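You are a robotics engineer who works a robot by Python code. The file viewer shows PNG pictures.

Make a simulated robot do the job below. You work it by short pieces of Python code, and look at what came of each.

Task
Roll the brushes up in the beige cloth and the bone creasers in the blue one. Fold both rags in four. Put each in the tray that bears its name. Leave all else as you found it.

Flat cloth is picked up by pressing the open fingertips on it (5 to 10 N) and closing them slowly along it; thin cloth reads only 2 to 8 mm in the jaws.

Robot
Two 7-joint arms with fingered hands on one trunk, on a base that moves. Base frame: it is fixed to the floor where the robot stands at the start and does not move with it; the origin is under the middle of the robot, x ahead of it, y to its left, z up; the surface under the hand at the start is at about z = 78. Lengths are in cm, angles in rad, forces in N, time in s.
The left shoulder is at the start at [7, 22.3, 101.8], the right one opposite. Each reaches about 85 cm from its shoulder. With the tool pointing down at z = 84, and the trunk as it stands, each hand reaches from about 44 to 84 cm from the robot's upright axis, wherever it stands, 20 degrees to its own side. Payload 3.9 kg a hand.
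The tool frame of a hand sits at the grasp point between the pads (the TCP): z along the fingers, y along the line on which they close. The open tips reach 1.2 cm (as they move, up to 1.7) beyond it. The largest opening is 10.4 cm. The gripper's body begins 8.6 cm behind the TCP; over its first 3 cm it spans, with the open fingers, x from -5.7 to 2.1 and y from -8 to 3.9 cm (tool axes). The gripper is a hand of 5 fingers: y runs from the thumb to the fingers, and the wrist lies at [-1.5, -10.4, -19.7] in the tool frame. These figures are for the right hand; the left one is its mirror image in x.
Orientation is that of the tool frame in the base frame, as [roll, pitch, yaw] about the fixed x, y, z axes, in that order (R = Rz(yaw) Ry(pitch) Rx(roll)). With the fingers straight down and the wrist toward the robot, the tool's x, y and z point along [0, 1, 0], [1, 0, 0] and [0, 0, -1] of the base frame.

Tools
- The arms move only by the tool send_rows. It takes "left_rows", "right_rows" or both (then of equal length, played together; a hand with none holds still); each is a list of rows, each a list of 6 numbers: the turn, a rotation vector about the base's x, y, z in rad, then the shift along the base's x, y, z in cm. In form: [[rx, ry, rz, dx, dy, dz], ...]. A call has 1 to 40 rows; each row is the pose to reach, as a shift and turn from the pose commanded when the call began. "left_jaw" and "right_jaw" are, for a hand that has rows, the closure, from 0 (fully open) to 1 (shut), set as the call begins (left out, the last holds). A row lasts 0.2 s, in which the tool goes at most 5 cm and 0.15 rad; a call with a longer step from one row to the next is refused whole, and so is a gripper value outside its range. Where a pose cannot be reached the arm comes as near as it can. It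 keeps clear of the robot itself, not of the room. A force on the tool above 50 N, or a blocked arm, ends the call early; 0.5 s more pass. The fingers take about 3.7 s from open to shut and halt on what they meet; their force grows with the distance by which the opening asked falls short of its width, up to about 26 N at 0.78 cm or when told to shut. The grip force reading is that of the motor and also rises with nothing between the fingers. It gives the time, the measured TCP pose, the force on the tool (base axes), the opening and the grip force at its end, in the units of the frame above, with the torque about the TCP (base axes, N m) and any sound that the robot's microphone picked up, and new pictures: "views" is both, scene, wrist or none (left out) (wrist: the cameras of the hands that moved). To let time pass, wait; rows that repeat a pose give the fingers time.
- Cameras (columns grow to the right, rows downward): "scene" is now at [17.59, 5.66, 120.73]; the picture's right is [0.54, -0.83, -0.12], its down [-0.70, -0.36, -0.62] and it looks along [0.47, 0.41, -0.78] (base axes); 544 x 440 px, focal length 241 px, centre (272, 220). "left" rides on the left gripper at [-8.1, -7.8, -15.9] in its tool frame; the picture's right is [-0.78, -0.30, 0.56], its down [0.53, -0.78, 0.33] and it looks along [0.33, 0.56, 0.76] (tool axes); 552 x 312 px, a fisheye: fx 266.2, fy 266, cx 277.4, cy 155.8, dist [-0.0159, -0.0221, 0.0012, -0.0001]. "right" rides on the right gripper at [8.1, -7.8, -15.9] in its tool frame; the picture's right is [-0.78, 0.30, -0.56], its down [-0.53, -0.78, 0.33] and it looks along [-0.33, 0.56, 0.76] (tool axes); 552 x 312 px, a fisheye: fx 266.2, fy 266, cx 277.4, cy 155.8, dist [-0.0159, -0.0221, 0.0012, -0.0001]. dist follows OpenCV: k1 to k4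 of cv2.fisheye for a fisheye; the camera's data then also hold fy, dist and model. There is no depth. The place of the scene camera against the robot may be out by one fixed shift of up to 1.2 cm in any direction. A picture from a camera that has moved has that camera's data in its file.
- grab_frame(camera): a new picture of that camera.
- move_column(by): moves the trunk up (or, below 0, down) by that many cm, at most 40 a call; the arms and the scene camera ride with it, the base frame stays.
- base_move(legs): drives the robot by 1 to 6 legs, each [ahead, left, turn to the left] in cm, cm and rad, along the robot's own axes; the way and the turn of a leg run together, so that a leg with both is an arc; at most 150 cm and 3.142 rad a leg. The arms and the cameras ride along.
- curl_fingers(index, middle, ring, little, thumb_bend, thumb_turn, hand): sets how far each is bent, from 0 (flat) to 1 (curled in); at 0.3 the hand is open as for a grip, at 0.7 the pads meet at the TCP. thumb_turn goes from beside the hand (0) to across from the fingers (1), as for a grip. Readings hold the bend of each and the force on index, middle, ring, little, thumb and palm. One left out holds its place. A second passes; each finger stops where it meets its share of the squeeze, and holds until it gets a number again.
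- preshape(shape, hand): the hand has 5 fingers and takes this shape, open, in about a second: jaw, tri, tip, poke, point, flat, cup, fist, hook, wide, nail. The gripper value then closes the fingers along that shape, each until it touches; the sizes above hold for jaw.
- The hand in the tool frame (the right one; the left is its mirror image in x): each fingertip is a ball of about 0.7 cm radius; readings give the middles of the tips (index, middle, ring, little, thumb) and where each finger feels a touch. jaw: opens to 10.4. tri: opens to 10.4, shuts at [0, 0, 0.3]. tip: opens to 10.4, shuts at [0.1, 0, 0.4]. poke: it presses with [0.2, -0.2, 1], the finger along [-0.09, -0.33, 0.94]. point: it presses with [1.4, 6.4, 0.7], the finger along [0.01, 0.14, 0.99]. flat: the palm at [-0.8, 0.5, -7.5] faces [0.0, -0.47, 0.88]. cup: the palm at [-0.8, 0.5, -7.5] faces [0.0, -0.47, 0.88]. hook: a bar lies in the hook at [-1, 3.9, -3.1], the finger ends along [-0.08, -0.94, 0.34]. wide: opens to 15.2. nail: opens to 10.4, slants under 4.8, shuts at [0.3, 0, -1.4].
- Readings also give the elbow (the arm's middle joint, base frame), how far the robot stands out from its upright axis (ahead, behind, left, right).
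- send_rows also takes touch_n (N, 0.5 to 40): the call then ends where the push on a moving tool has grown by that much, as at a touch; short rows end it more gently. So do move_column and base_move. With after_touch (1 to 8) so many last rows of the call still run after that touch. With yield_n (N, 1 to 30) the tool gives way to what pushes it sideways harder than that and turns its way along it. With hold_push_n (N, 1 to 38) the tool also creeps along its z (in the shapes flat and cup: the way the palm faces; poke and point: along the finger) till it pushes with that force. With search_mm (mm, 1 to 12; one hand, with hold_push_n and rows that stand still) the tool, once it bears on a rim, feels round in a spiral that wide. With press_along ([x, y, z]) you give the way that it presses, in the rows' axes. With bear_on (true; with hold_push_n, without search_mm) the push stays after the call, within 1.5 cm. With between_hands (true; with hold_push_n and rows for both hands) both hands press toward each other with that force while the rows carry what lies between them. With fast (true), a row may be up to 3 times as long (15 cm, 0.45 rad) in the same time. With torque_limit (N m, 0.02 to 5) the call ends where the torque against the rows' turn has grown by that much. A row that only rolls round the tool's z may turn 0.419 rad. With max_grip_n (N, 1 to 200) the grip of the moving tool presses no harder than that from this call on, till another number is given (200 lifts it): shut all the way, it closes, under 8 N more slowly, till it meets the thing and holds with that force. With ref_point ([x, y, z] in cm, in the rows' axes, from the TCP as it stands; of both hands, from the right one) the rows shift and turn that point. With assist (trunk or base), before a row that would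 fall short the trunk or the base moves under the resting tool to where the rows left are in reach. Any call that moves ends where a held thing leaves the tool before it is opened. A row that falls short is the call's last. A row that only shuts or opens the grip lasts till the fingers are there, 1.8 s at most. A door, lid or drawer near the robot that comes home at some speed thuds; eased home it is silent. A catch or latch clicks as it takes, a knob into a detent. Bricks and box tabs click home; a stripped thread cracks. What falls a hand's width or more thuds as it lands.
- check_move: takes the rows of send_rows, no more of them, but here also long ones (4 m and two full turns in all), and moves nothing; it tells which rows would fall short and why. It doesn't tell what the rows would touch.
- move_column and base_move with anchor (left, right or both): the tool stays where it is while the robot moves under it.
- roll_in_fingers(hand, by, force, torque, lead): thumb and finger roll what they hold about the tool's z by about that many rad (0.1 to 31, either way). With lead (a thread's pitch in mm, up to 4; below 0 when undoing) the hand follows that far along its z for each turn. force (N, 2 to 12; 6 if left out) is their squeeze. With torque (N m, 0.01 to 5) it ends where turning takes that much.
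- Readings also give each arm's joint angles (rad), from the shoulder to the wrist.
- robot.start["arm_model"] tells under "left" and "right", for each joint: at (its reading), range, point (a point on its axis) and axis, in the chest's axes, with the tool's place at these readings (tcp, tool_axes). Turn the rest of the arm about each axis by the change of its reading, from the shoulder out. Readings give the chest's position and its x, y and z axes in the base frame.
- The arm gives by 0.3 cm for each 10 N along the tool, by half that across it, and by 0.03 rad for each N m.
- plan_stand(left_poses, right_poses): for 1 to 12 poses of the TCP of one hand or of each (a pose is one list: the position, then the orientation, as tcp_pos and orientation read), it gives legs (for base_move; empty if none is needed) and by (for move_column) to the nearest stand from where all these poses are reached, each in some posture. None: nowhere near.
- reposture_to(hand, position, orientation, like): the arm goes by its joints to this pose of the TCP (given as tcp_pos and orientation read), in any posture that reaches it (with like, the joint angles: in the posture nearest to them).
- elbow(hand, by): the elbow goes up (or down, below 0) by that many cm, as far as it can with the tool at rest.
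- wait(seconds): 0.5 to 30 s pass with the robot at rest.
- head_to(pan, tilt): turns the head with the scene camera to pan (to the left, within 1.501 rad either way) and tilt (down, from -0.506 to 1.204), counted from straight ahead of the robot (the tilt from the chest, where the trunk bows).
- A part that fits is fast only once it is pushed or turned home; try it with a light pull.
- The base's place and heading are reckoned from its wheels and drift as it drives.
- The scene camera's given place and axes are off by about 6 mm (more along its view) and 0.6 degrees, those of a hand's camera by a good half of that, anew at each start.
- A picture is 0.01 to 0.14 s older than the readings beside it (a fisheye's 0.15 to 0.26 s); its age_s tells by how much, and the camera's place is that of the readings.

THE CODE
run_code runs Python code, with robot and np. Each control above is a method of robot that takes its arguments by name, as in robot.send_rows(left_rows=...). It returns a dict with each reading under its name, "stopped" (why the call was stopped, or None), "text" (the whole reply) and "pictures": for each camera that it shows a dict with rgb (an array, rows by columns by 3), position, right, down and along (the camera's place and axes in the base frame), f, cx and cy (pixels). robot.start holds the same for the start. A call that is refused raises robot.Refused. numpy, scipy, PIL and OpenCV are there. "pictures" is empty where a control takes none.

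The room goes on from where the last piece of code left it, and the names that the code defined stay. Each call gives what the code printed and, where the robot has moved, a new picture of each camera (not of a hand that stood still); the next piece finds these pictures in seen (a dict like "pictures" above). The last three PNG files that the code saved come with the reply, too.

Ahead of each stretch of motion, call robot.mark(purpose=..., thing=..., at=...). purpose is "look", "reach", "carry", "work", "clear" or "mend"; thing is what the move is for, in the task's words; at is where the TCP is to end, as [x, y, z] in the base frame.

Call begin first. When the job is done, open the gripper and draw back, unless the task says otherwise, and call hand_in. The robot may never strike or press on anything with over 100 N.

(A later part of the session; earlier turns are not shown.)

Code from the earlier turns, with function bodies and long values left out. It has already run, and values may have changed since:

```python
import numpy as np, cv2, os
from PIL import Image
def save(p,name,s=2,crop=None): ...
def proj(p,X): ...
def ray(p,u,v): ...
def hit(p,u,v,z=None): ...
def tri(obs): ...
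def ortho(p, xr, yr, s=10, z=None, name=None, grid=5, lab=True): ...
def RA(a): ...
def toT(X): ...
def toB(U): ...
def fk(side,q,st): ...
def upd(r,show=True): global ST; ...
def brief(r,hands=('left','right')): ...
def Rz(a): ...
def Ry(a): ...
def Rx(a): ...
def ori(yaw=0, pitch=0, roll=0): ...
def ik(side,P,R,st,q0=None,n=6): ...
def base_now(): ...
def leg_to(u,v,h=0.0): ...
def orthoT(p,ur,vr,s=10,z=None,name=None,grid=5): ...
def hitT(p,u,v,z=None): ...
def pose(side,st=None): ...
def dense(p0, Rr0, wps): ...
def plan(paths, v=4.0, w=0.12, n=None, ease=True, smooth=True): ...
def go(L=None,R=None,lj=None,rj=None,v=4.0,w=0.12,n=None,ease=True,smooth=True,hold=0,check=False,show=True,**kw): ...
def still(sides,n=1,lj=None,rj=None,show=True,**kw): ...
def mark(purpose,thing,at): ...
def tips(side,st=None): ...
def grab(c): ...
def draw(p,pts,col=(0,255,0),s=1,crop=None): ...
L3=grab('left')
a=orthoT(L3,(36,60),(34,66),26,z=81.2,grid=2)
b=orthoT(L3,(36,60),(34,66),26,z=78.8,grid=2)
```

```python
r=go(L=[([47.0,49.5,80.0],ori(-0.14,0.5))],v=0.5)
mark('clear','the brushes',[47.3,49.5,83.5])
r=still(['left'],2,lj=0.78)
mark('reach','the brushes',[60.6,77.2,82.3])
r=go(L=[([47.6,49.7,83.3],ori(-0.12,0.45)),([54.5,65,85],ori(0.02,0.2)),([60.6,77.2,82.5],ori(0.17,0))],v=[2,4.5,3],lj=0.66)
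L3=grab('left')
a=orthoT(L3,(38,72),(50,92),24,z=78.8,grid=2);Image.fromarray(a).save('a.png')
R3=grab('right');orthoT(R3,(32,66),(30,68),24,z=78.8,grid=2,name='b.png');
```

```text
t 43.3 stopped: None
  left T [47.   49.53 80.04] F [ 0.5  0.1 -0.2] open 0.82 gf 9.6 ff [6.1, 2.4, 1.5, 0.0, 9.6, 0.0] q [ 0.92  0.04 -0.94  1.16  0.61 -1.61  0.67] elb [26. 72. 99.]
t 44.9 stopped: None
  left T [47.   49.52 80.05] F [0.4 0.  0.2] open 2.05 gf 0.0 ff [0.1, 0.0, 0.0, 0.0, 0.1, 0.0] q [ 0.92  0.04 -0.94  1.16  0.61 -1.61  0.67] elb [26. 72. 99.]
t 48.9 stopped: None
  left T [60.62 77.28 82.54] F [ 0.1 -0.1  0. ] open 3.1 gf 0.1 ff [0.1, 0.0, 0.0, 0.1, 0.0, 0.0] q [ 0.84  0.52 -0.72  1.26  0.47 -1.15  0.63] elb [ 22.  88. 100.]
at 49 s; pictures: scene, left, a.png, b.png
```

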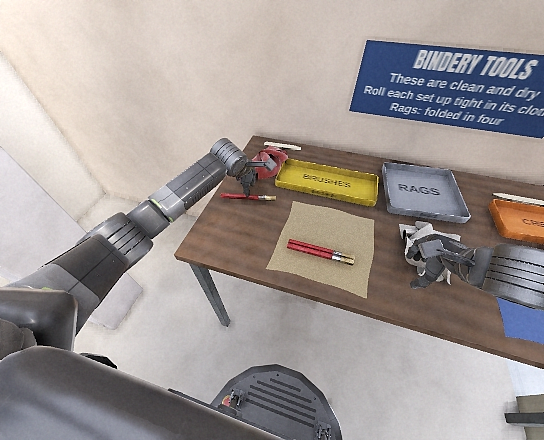

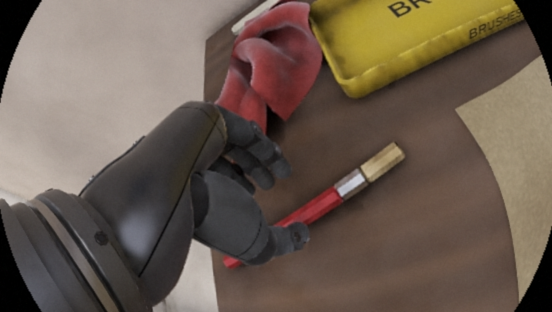

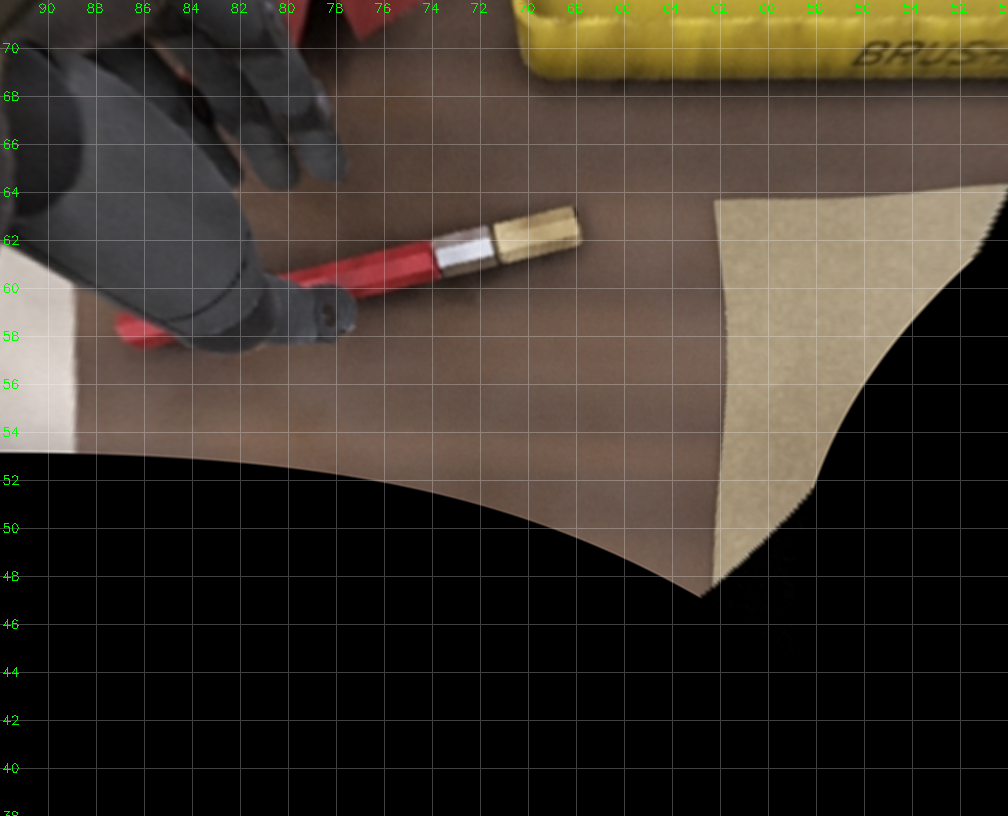

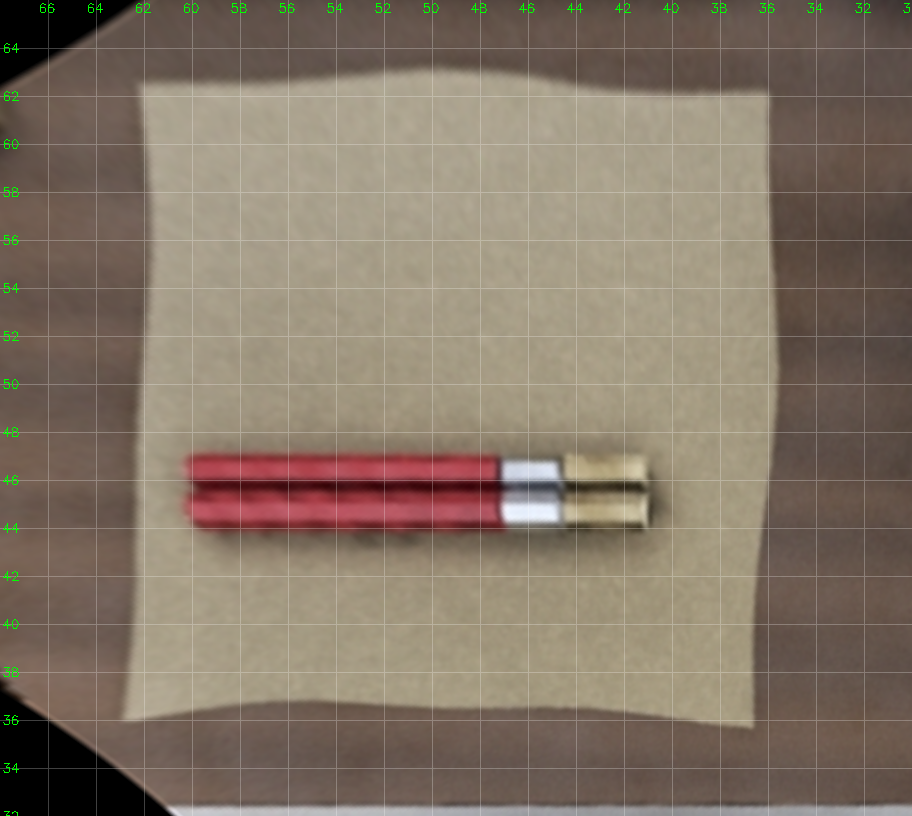

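```python
mark('reach','the brushes',[60.35,77.3,79.25])
r=go(L=[([60.35,77.3,79.25],ori(0.17))],v=1.0)
L3=grab('left')
a=orthoT(L3,(52,70),(62,92),24,z=78.8,grid=2);Image.fromarray(a).save('a.png')
```

```text
t 50.0 stopped: None
  left T [60.41 77.26 79.23] F [0.  0.2 0.2] open 3.1 gf 0.1 ff [0.1, 0.1, 0.0, 0.0, 0.1, 0.0] q [ 0.8   0.5  -0.72  1.2   0.44 -1.08  0.63] elb [21. 87. 99.]
at 50 s; pictures: scene, left, a.png
```

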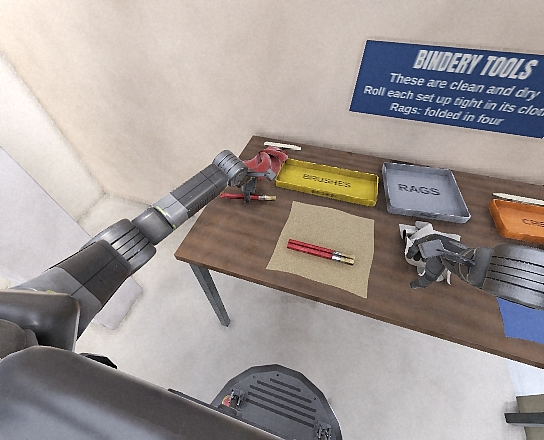

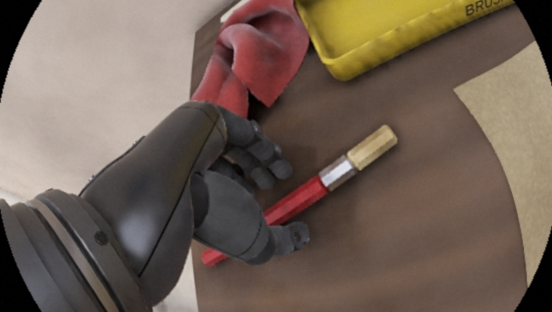

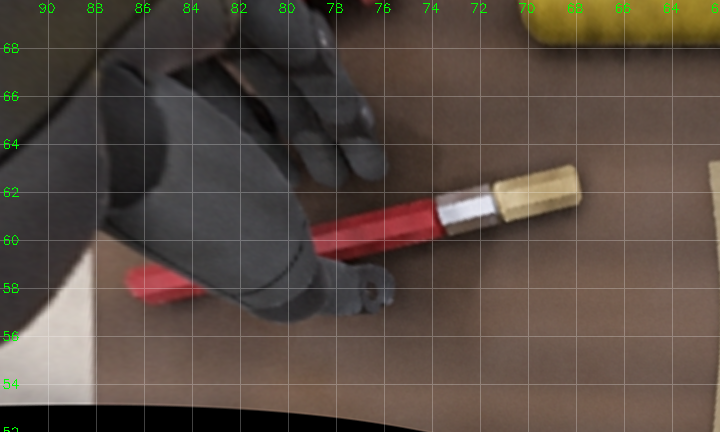

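```python
r=still(['left'],1,lj=1.0,max_grip_n=10)
mark('carry','the brushes',[45.8,49.6,80.7])
r=go(L=[([60.0,77.0,82.5],ori(0.15)),([52,62,85.0],ori(0.03)),([45.85,49.6,82.3],ori(-0.07))],v=[2,4,3])
L3=grab('left')
a=orthoT(L3,(36,60),(34,66),26,z=81.85,grid=2);b=orthoT(L3,(36,60),(34,66),26,z=78.8,grid=2);Image.fromarray(np.hstack([a,b])).save('a.png')
print(tips('left').round(2))
R3=grab('right');save(R3,'b.png',5,(0,0,280,260))
```

```text
t 51.8 stopped: None
  left T [60.34 77.21 79.25] F [0.  0.2 0.4] open 0.79 gf 10.2 ff [6.3, 1.6, 2.5, 0.1, 10.4, 0.0] q [ 0.8   0.5  -0.72  1.21  0.43 -1.08  0.64] elb [21. 87. 99.]
t 55.7 stopped: None
  left T [45.86 49.71 82.32] F [ 0.1 -0.1 -0.4] open 0.73 gf 9.7 ff [6.1, 1.9, 1.8, 0.1, 9.9, 0.1] q [ 0.72  0.2  -1.02  1.7   0.16 -1.51  0.96] elb [21. 78. 95.]
[[46.95 49.08 81.77]
 [47.03 50.74 81.97]
 [46.67 52.27 82.31]
 [46.82 53.97 83.57]
 [44.63 49.81 82.02]]
at 56 s; pictures: scene, left, a.png, b.png
```

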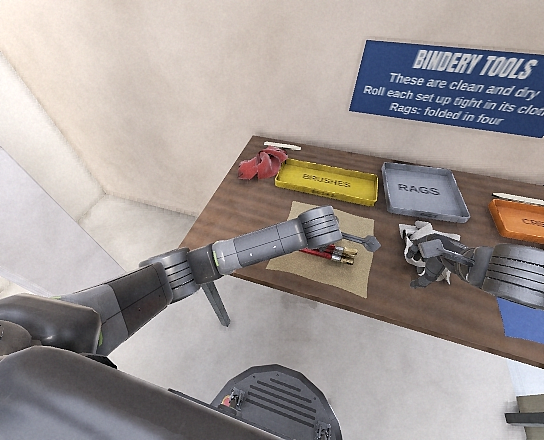

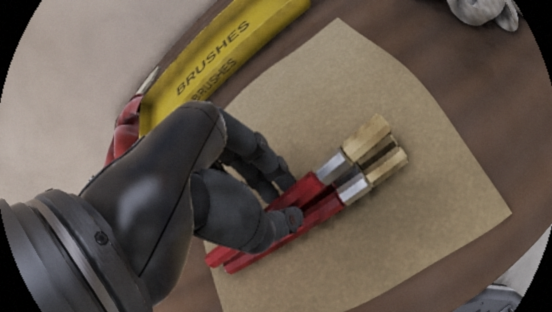

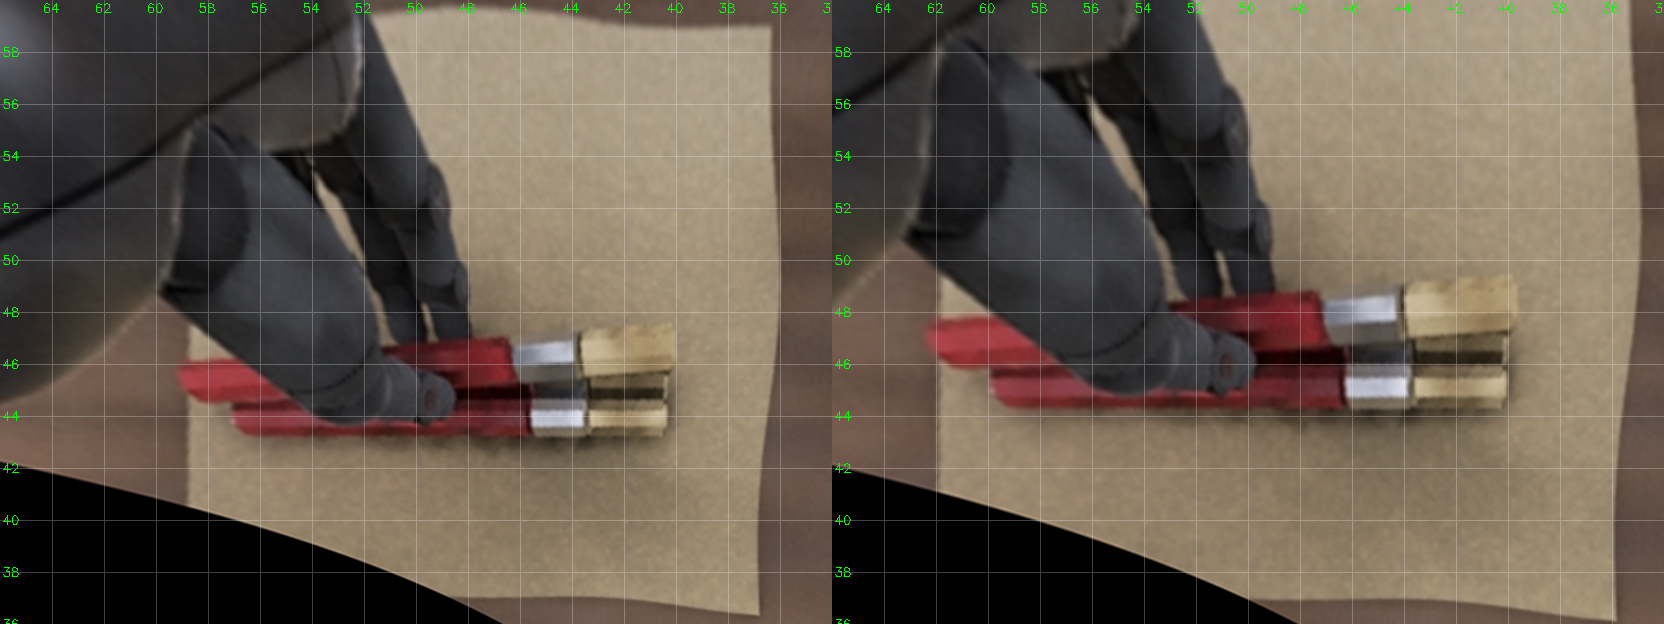

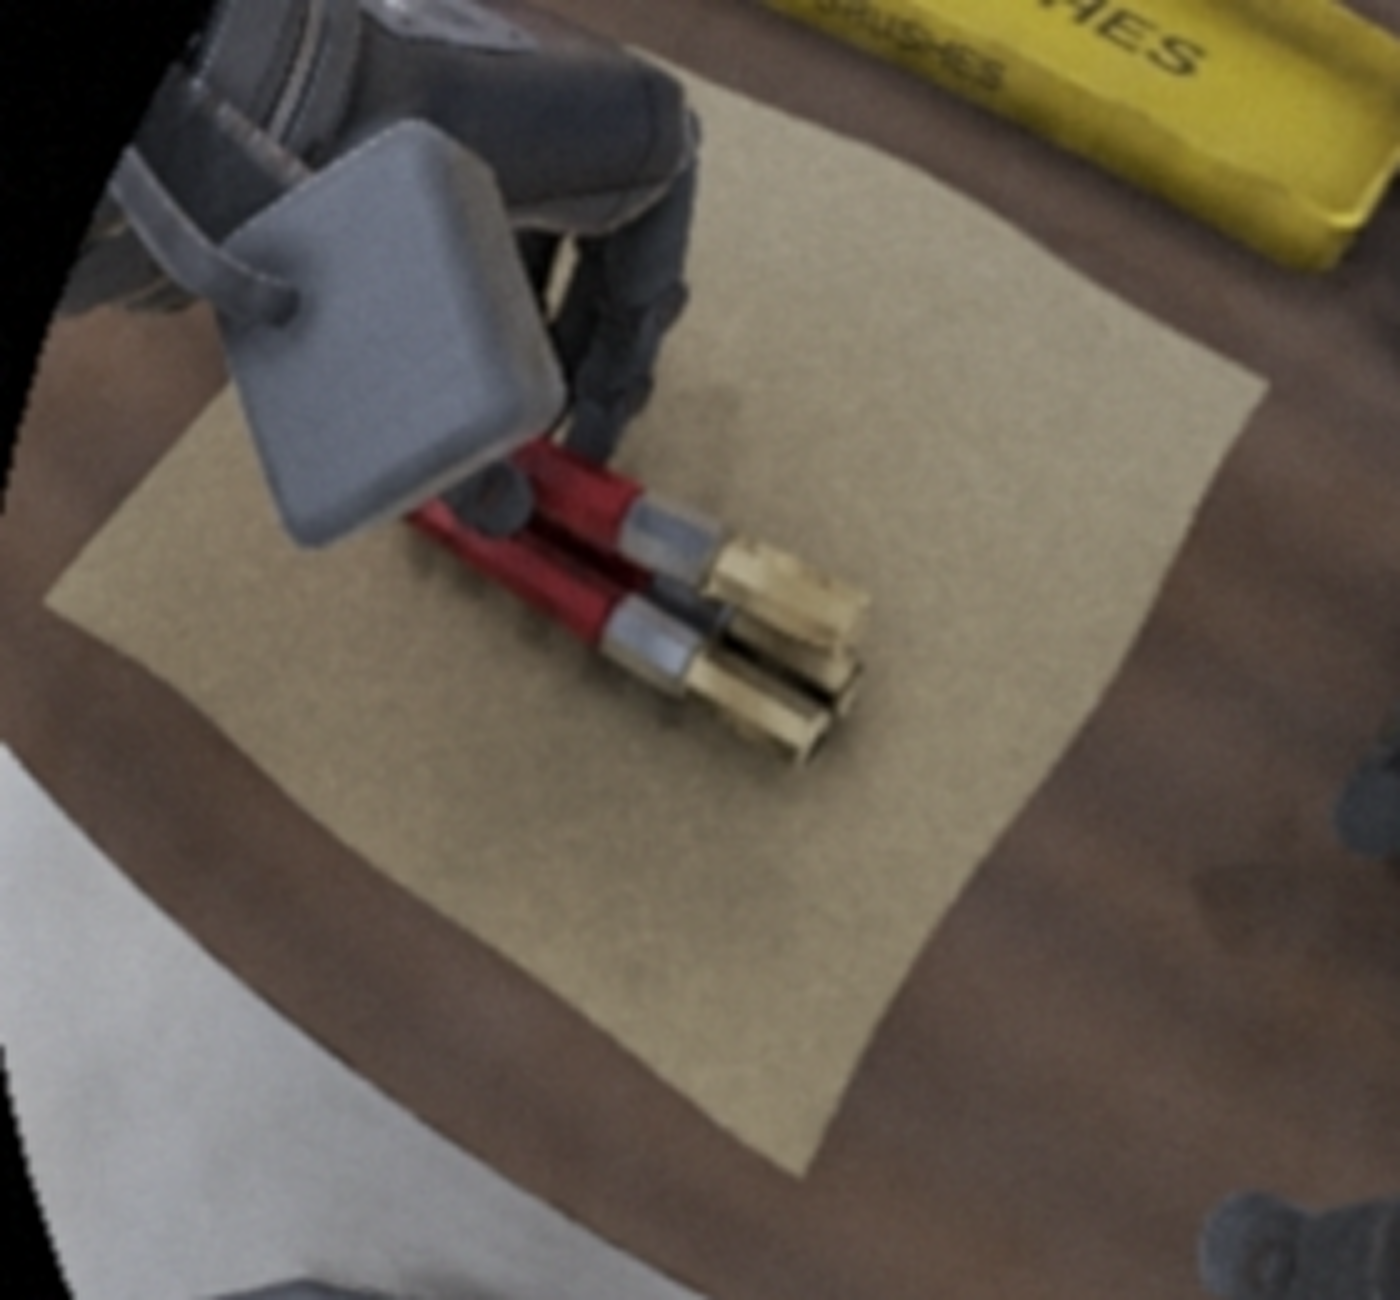

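```python
r=go(L=[([45.75,49.9,81.2],ori(-0.13))],v=0.6,show=False)
r=go(L=[([45.75,49.9,80.5],ori(-0.13))],v=0.2,ease=False,touch_n=1.5)
mark('clear','the brushes',[45.7,49.9,84])
r=still(['left'],2,lj=0.75)
mark('reach','the beige cloth',[39.4,59.6,81.5])
Lp=[([45.5,50.1,83.6],ori(-0.13)),([41.5,58,84.3],ori(-0.18,0,-0.04)),([39.4,59.6,81.5],ori(-0.2,0,-0.05))]
Rp=[([40,31,89],ori(0.02,0,0.14)),([39.6,36.5,85],ori(0.15,0,0.08)),([39.4,39.2,81.5],ori(0.2,0,0.05))]
c=go(L=Lp,R=Rp,v=[2,3.5,2],check=True)
```

```text
t 58.3 stopped: stopped in row 4 (left hand): the force on the tool changed by as much as was asked; the commanded pose now lies on the row's line, as far along as the tool got
  left T [45.84 49.86 80.83] F [ 0.1 -0.3  1.4] open 0.73 gf 9.6 ff [6.9, 1.5, 4.0, 0.0, 10.4, 0.1] q [ 0.7   0.23 -1.03  1.68  0.19 -1.43  0.91] elb [20. 78. 94.]
t 59.9 stopped: None
  left T [45.78 49.84 80.82] F [ 0.3 -0.1  0.2] open 2.31 gf 0.0 ff [0.1, 0.0, 0.0, 0.0, 0.1, 0.1] q [ 0.7   0.23 -1.03  1.69  0.19 -1.43  0.92] elb [20. 78. 94.]
8 rows: every row is in reach
left fingertips at the last pose, as now bent (base frame): [[27.0, 66.4, 81.1], [26.8, 68.1, 81.0], [26.9, 69.8, 81.3], [27.0, 71.3, 82.4], [22.8, 66.9, 81.0]]
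right fingertips at the last pose, as now bent (base frame): [[32.3, 49.2, 81.2], [33.1, 47.7, 81.1], [33.9, 46.2, 81.4], [34.7, 44.8, 82.5], [26.0, 45.6, 81.2]]
at 60 s; pictures: scene, left
```

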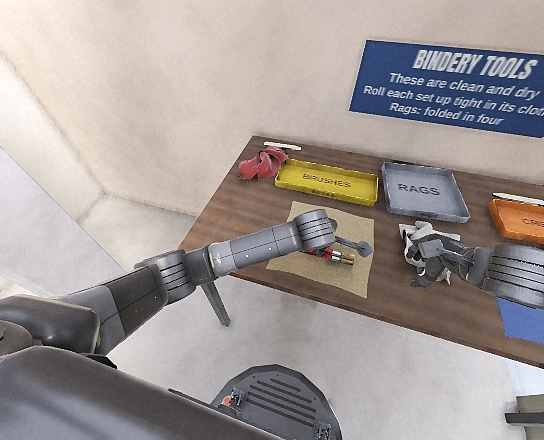

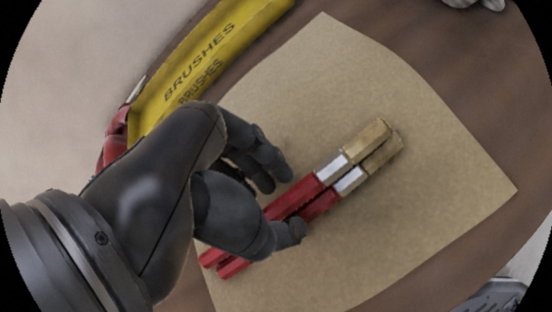

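```python
r=go(L=Lp,R=Rp,v=[2,3.5,2],lj=0.73,rj=0.74)
def both(ur,vr,s=22,z=78.1,name='a.png',grid=2,cams=('left','right')):
    global PIC
    PIC={c:grab(c) for c in cams}
    Image.fromarray(np.hstack([orthoT(PIC[c],ur,vr,s,z=z,grid=grid) for c in cams])).save(name)
both((31,66),(31,68))
print(tips('left').round(2),tips('right').round(2))
```

```text
t 62.3 stopped: None
  left T [39.37 59.69 81.48] F [-0.1  0.1  0.3] open 2.48 gf 0.0 ff [0.1, 0.0, 0.1, 0.0, 0.0, 0.0] q [ 0.52  0.58 -0.92  2.06  0.31 -1.37  0.87] elb [14. 89. 95.]
  right T [39.36 39.3  81.52] F [ 0.3 -0.2  0.3] open 2.64 gf 0.0 ff [0.0, 0.0, 0.1, 0.0, 0.1, 0.0] q [ 1.52  0.69 -2.12  2.08 -2.7   1.   -1.43] elb [ 26.   8. 116.]
[[41.25 58.7  81.11]
 [41.64 60.39 81.02]
 [42.07 61.91 81.36]
 [42.47 63.42 82.47]
 [37.2  60.13 81.07]] [[41.29 40.32 81.21]
 [41.61 38.63 81.19]
 [42.   36.97 81.37]
 [42.51 35.49 82.51]
 [37.33 38.84 81.2 ]]
at 62 s; pictures: scene, right, left, a.png
```

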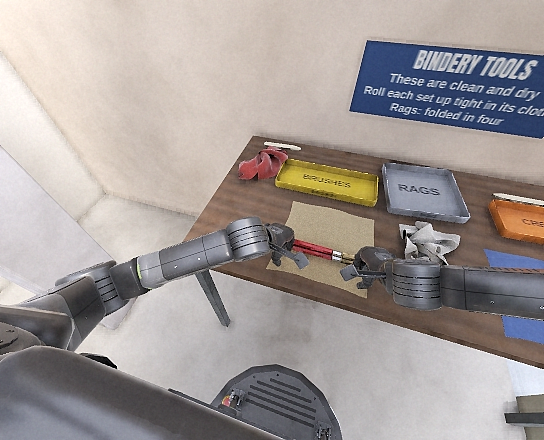

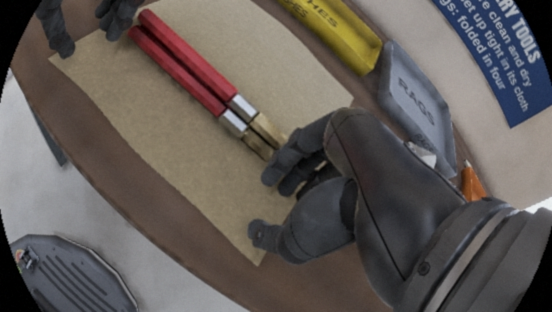

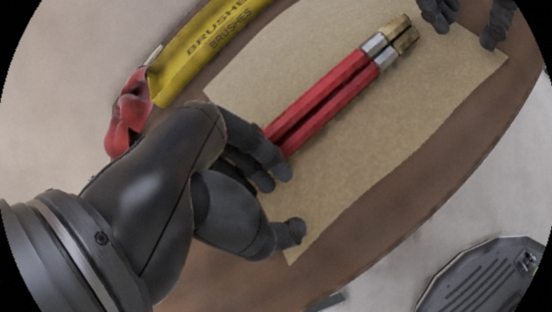

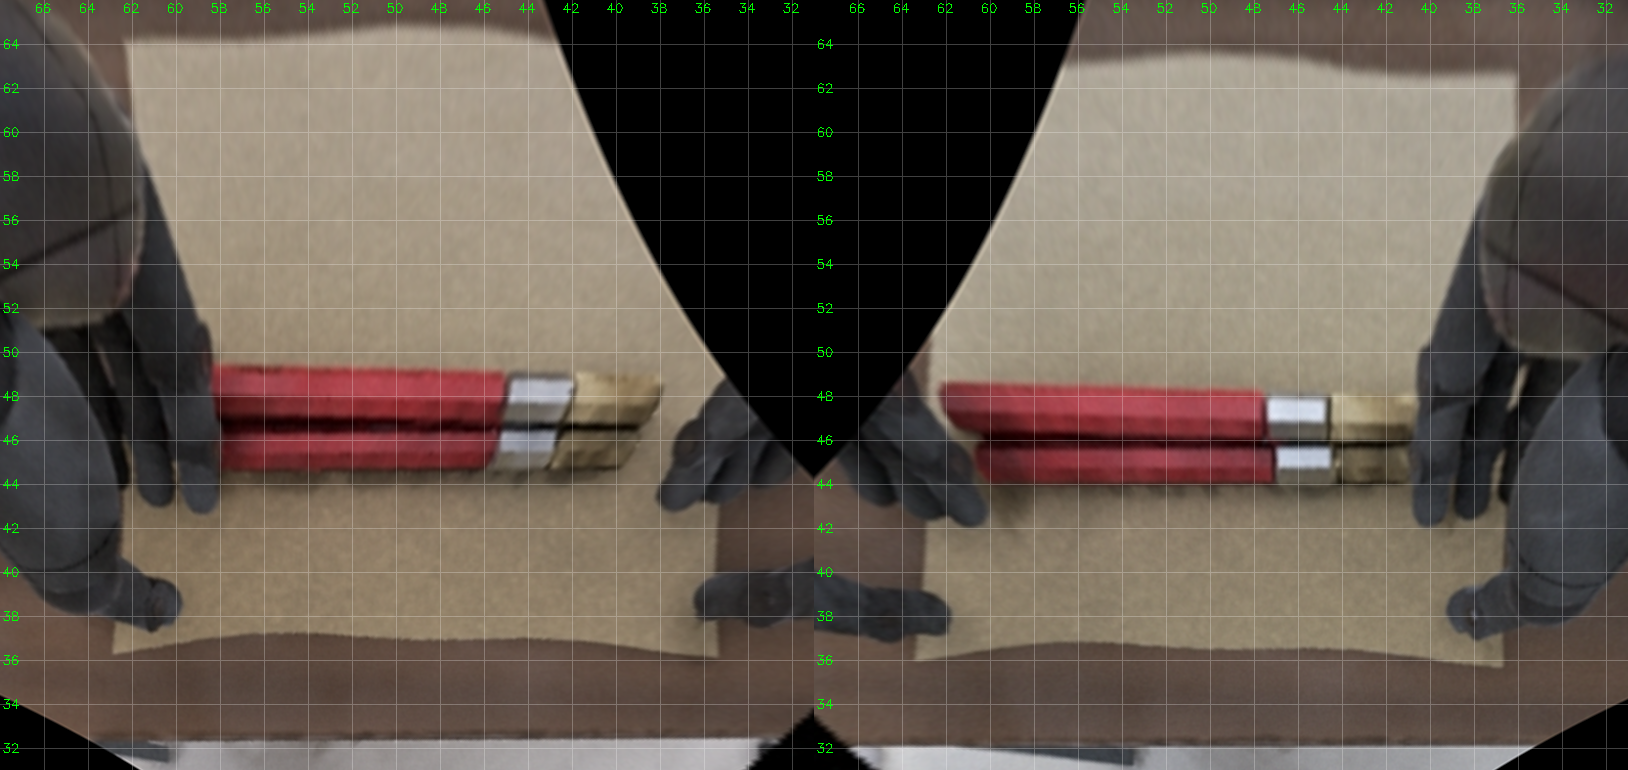

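```python
OL=ori(-0.2,0,-0.05);OR=ori(0.2,0,0.05)
r=go(L=[([39.55,59.6,79.3],OL)],R=[([39.1,39.3,79.3],OR)],v=1.0,show=False)
r=still(['left','right'],4,hold_push_n=6)
mark('work','the beige cloth',[40.6,59.4,79.1])
pl,_=pose('left');pr,_=pose('right')
r=go(L=[(pl+[1.1,-0.2,0],None)],R=[(pr+[1.1,0.2,0],None)],n=7,ease=False,hold=3,lj=1,rj=1,max_grip_n=7,hold_push_n=6)
print(tips('left').round(2),tips('right').round(2))
PIC={c:grab(c) for c in ('left','right')}
a=cv2.resize(PIC['left']['rgb'][0:312,180:552],None,fx=3,fy=3,interpolation=cv2.INTER_CUBIC);b=cv2.resize(PIC['right']['rgb'][0:312,0:372],None,fx=3,fy=3,interpolation=cv2.INTER_CUBIC)
Image.fromarray(a).save('a.png');Image.fromarray(b).save('b.png')
```

```text
t 64.7 stopped: None
  left T [39.57 59.47 79.2 ] F [-0.5  0.7  7.5] open 2.84 gf 4.7 ff [0.0, 0.0, 0.0, 0.1, 0.1, 0.0] q [ 0.49  0.57 -0.93  2.01  0.27 -1.31  0.87] elb [13. 89. 94.]
  right T [39.14 39.35 79.23] F [ 0.1 -0.1  5.7] open 2.74 gf 0.2 ff [0.1, 0.0, 0.0, 0.0, 0.0, 0.0] q [ 1.48  0.66 -2.15  2.04 -2.76  0.99 -1.39] elb [ 26.   9. 115.]
t 66.0 stopped: stopped in row 4 (left hand): the held thing left the tool; the commanded pose is now the measured one
  left T [40.07 59.37 79.22] F [ 0.1 -0.2  3.8] open 0.59 gf 0.0 ff [0.0, 0.0, 0.1, 0.0, 0.0, 0.0] q [ 0.5   0.57 -0.93  2.    0.27 -1.3   0.86] elb [14. 89. 94.]
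  right T [39.46 39.45 79.31] F [-0.1  0.2  1.7] open 0.0 gf 0.1 ff [0.0, 0.0, 0.0, 0.0, 0.1, 0.0] q [ 1.48  0.66 -2.14  2.03 -2.75  0.98 -1.4 ] elb [ 26.   9. 115.]
[[41.14 58.5  78.9 ]
 [41.31 60.22 78.87]
 [41.09 61.95 79.08]
 [41.86 63.42 80.37]
 [39.04 59.65 78.97]] [[39.74 40.11 78.89]
 [40.19 38.5  78.85]
 [40.17 36.75 79.1 ]
 [40.75 35.24 80.32]
 [38.51 39.28 78.91]]
at 66 s; pictures: scene, right, left, a.png, b.png
```

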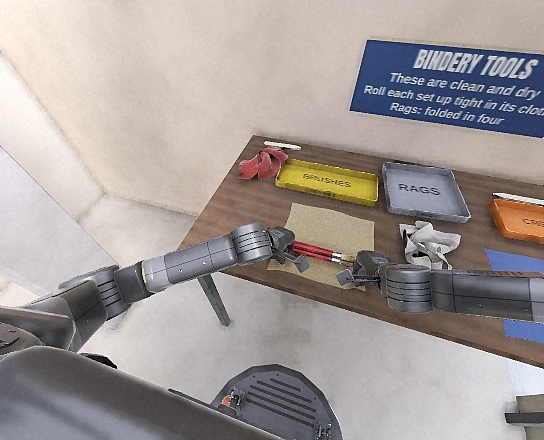

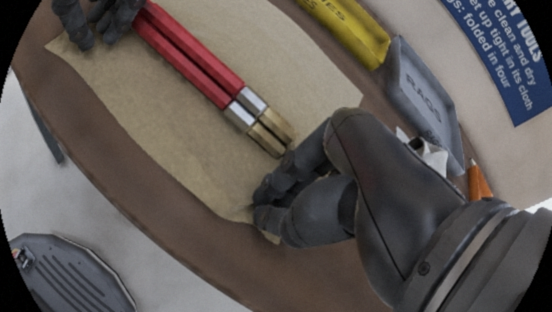

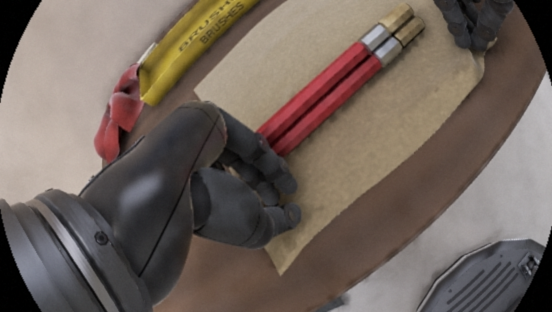

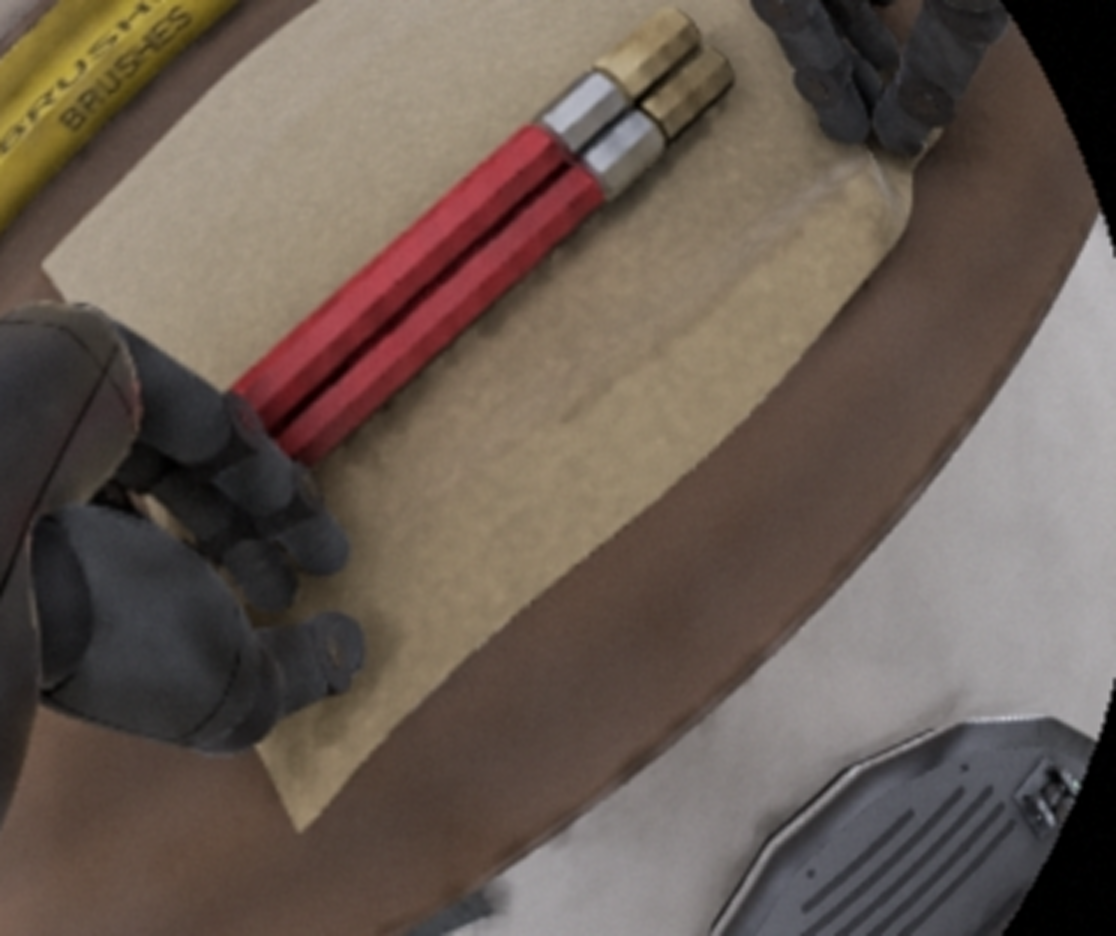

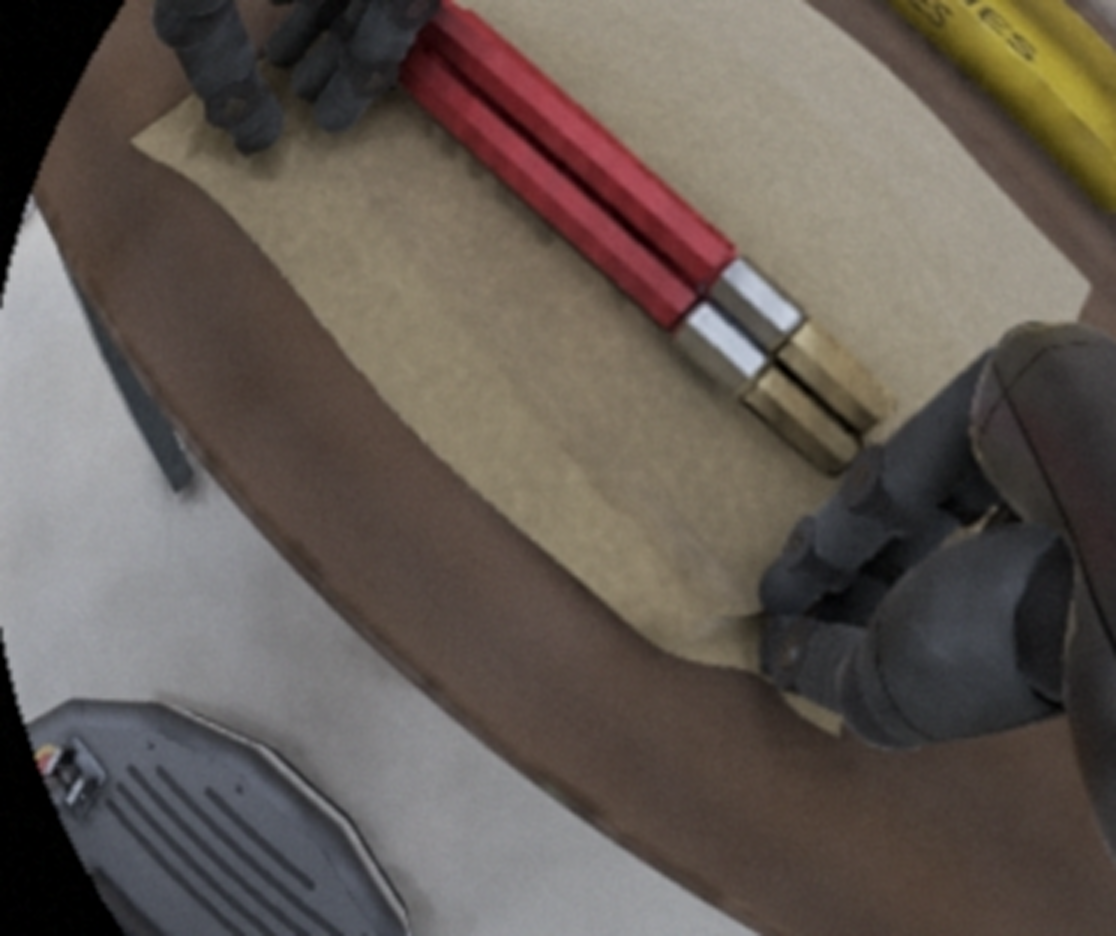

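```python
mark('mend','the beige cloth',[39.7,59.6,79.2])
OL=ori(-0.2,-0.025,-0.04)
r=still(['right'],1,rj=1,max_grip_n=12)
r=go(L=[([39.9,59.5,79.7],OL),([39.6,59.6,79.6],OL)],n=4,lj=0.70)
print(tips('left').round(2),tips('right').round(2))
both((31,52),(31,68))
```

```text
t 67.0 stopped: None
  right T [39.52 39.45 79.46] F [ 0.4 -0.5  4.9] open 0.0 gf 12.3 ff [0.0, 0.0, 0.0, 0.0, 0.1, 0.0] q [ 1.48  0.66 -2.14  2.03 -2.75  0.98 -1.4 ] elb [ 26.   9. 115.]
t 68.4 stopped: None
  left T [39.56 59.74 79.36] F [0.1 0.3 0.3] open 3.14 gf 0.1 ff [0.0, 0.1, 0.1, 0.0, 0.0, 0.0] q [ 0.48  0.58 -0.93  2.02  0.25 -1.3   0.87] elb [13. 89. 94.]
[[41.69 58.72 79.1 ]
 [41.94 60.37 78.95]
 [42.35 62.03 79.18]
 [42.81 63.51 80.61]
 [37.27 60.17 79.05]] [[39.56 40.   79.14]
 [39.87 38.49 78.91]
 [40.17 36.78 79.2 ]
 [40.6  35.27 80.45]
 [38.94 39.26 79.02]]
at 69 s; pictures: scene, left, a.png
```

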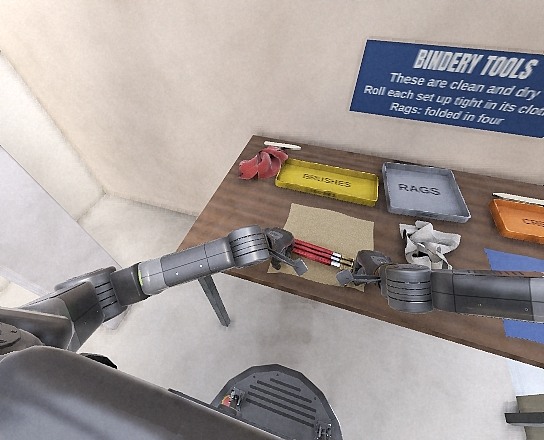

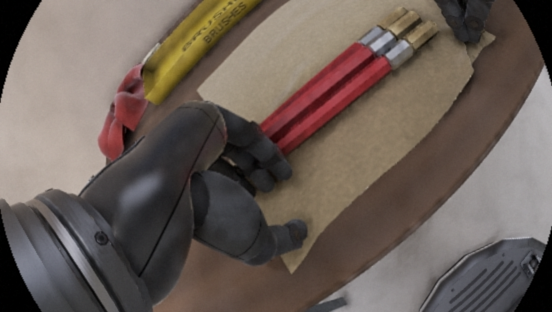

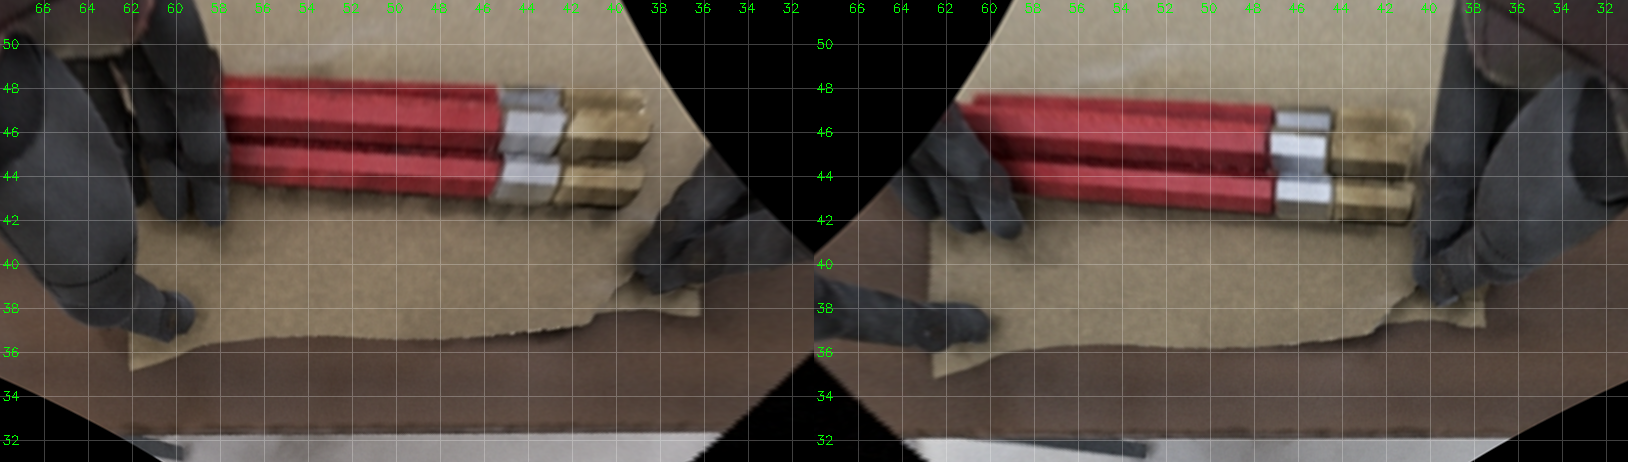

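```python
r=go(L=[([39.2,59.5,79.15],ori(-0.2,-0.035,-0.03))],n=2,hold=3,hold_push_n=8)
print(tips('left').round(2))
pl,_=pose('left')
r=go(L=[(pl+[0.9,-0.2,0],None)],n=6,ease=False,hold=3,lj=1,max_grip_n=12,hold_push_n=8)
print(tips('left').round(2))
both((31,52),(31,68))
save(PIC['left'],'b.png',5,(200,100,420,300))
```

```text
t 70.0 stopped: None
  left T [39.3  59.51 79.22] F [0.7 2.1 9.8] open 3.1 gf 0.0 ff [0.0, 0.1, 0.1, 0.0, 1.6, 0.0] q [ 0.48  0.57 -0.94  2.03  0.22 -1.31  0.87] elb [13. 89. 94.]
[[41.44 58.5  78.97]
 [41.68 60.15 78.84]
 [42.09 61.81 79.09]
 [42.53 63.27 80.55]
 [37.27 60.22 78.85]]
t 72.1 stopped: None
  left T [40.09 59.17 79.28] F [-1.2  0.1  6.4] open 0.0 gf 12.3 ff [0.0, 0.0, 0.0, 0.0, 0.0, 0.1] q [ 0.49  0.56 -0.94  2.    0.22 -1.3   0.86] elb [13. 88. 94.]
[[39.9  58.56 78.96]
 [40.55 60.12 78.71]
 [40.72 61.94 79.19]
 [41.01 63.36 80.38]
 [39.41 59.3  78.88]]
at 72 s; pictures: scene, left, a.png, b.png
```

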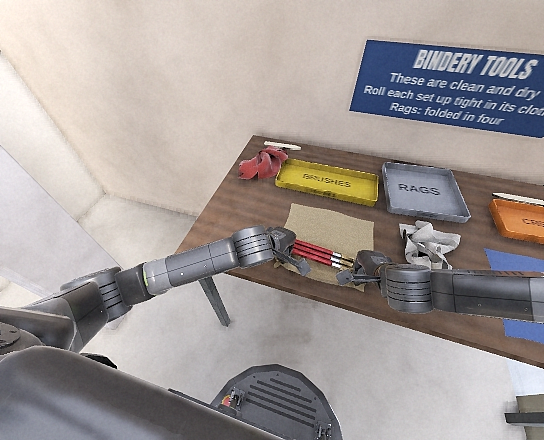

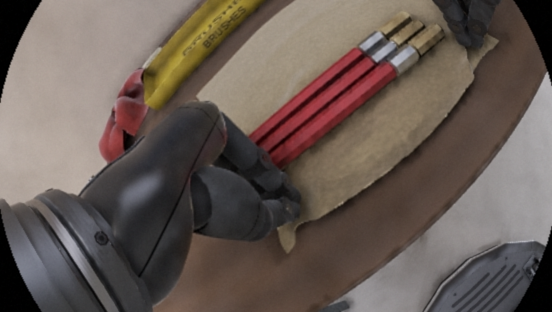

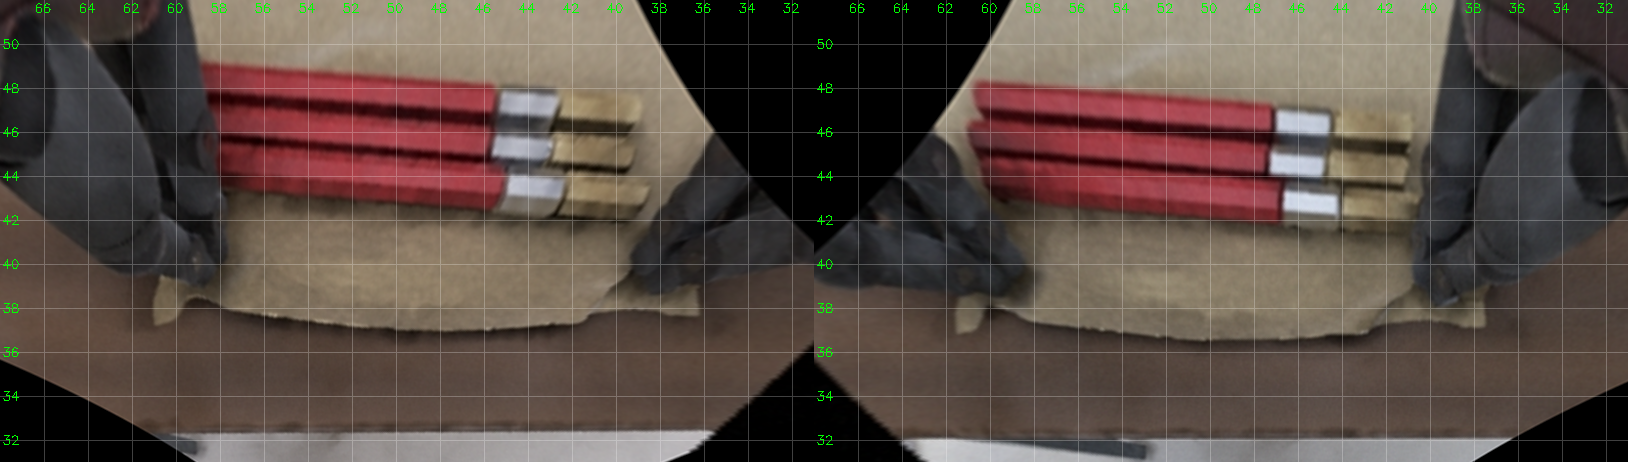

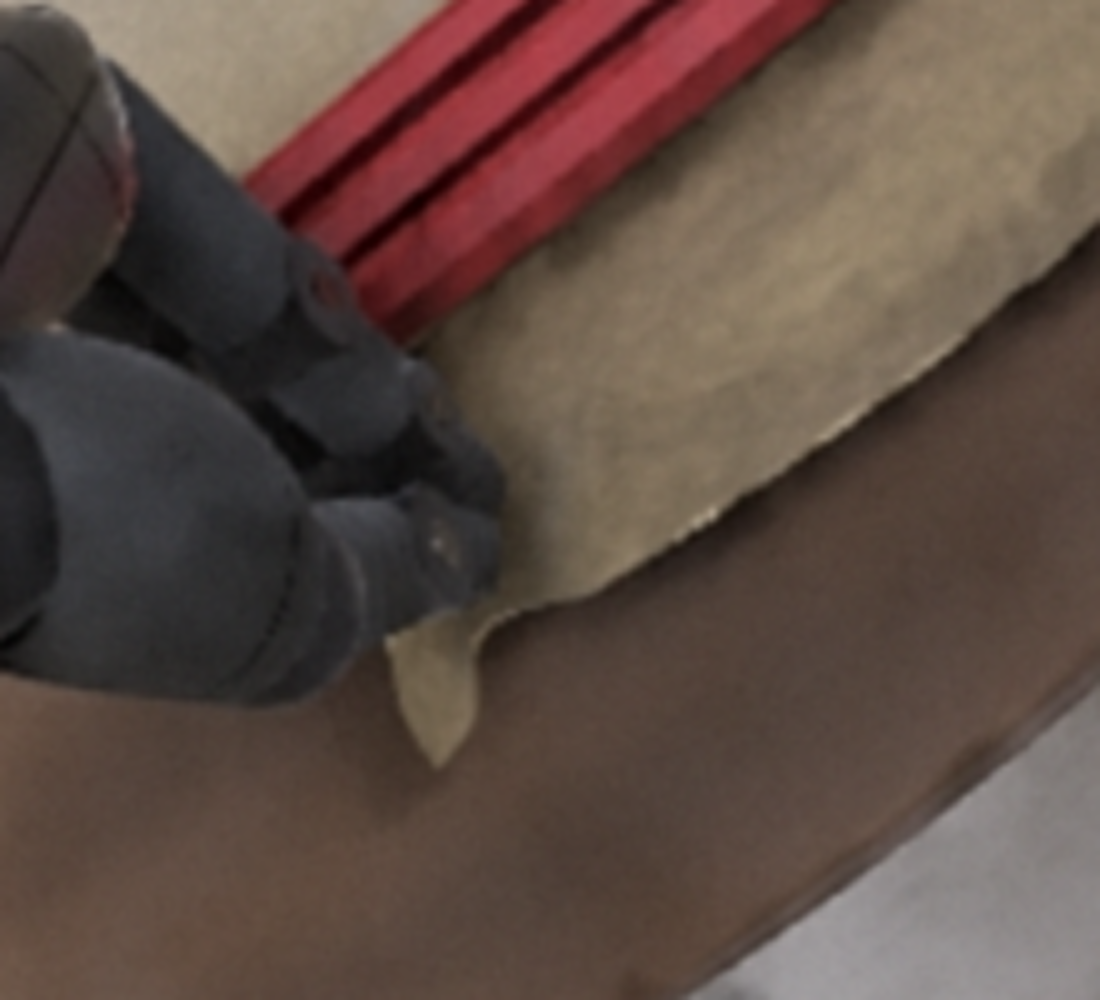

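```python
mark('work','the beige cloth',[51.3,59.4,81.5])
OL=ori(-0.2,0,-0.04);OR=ori(0.2,0,0.05)
r=go(L=[([41.3,59.3,82],OL),([44.5,59.4,83.6],OL)],R=[([40.7,39.3,82],OR),([44.2,39.2,83.6],OR)],v=1.0)
def look2(s=3):
    global PIC
    PIC={c:grab(c) for c in ('left','right')}
    a=cv2.resize(PIC['left']['rgb'][0:312,180:552],None,fx=s,fy=s,interpolation=cv2.INTER_CUBIC);b=cv2.resize(PIC['right']['rgb'][0:312,0:372],None,fx=s,fy=s,interpolation=cv2.INTER_CUBIC)
    Image.fromarray(np.hstack([a,b])).save('b.png')
look2(2.5)
save(grab('scene'),'c.png',8,(240,180,410,320))
```

```text
t 75.2 stopped: None
  left T [44.54 59.47 83.17] F [-0.3 -0.2 -0.1] open 0.0 gf 12.0 ff [0.0, 0.1, 0.0, 0.0, 0.1, 0.0] q [ 0.63  0.51 -0.88  1.92  0.38 -1.37  0.78] elb [17. 87. 96.]
  right T [44.12 39.23 83.34] F [ 0.5 -0.3 -0.2] open 0.0 gf 2.8 ff [0.0, 0.0, 0.2, 0.0, 0.1, 0.1] q [ 1.6   0.65 -2.11  1.95 -2.55  0.89 -1.53] elb [ 27.   9. 118.]
at 76 s; pictures: scene, right, left, b.png, c.png
```

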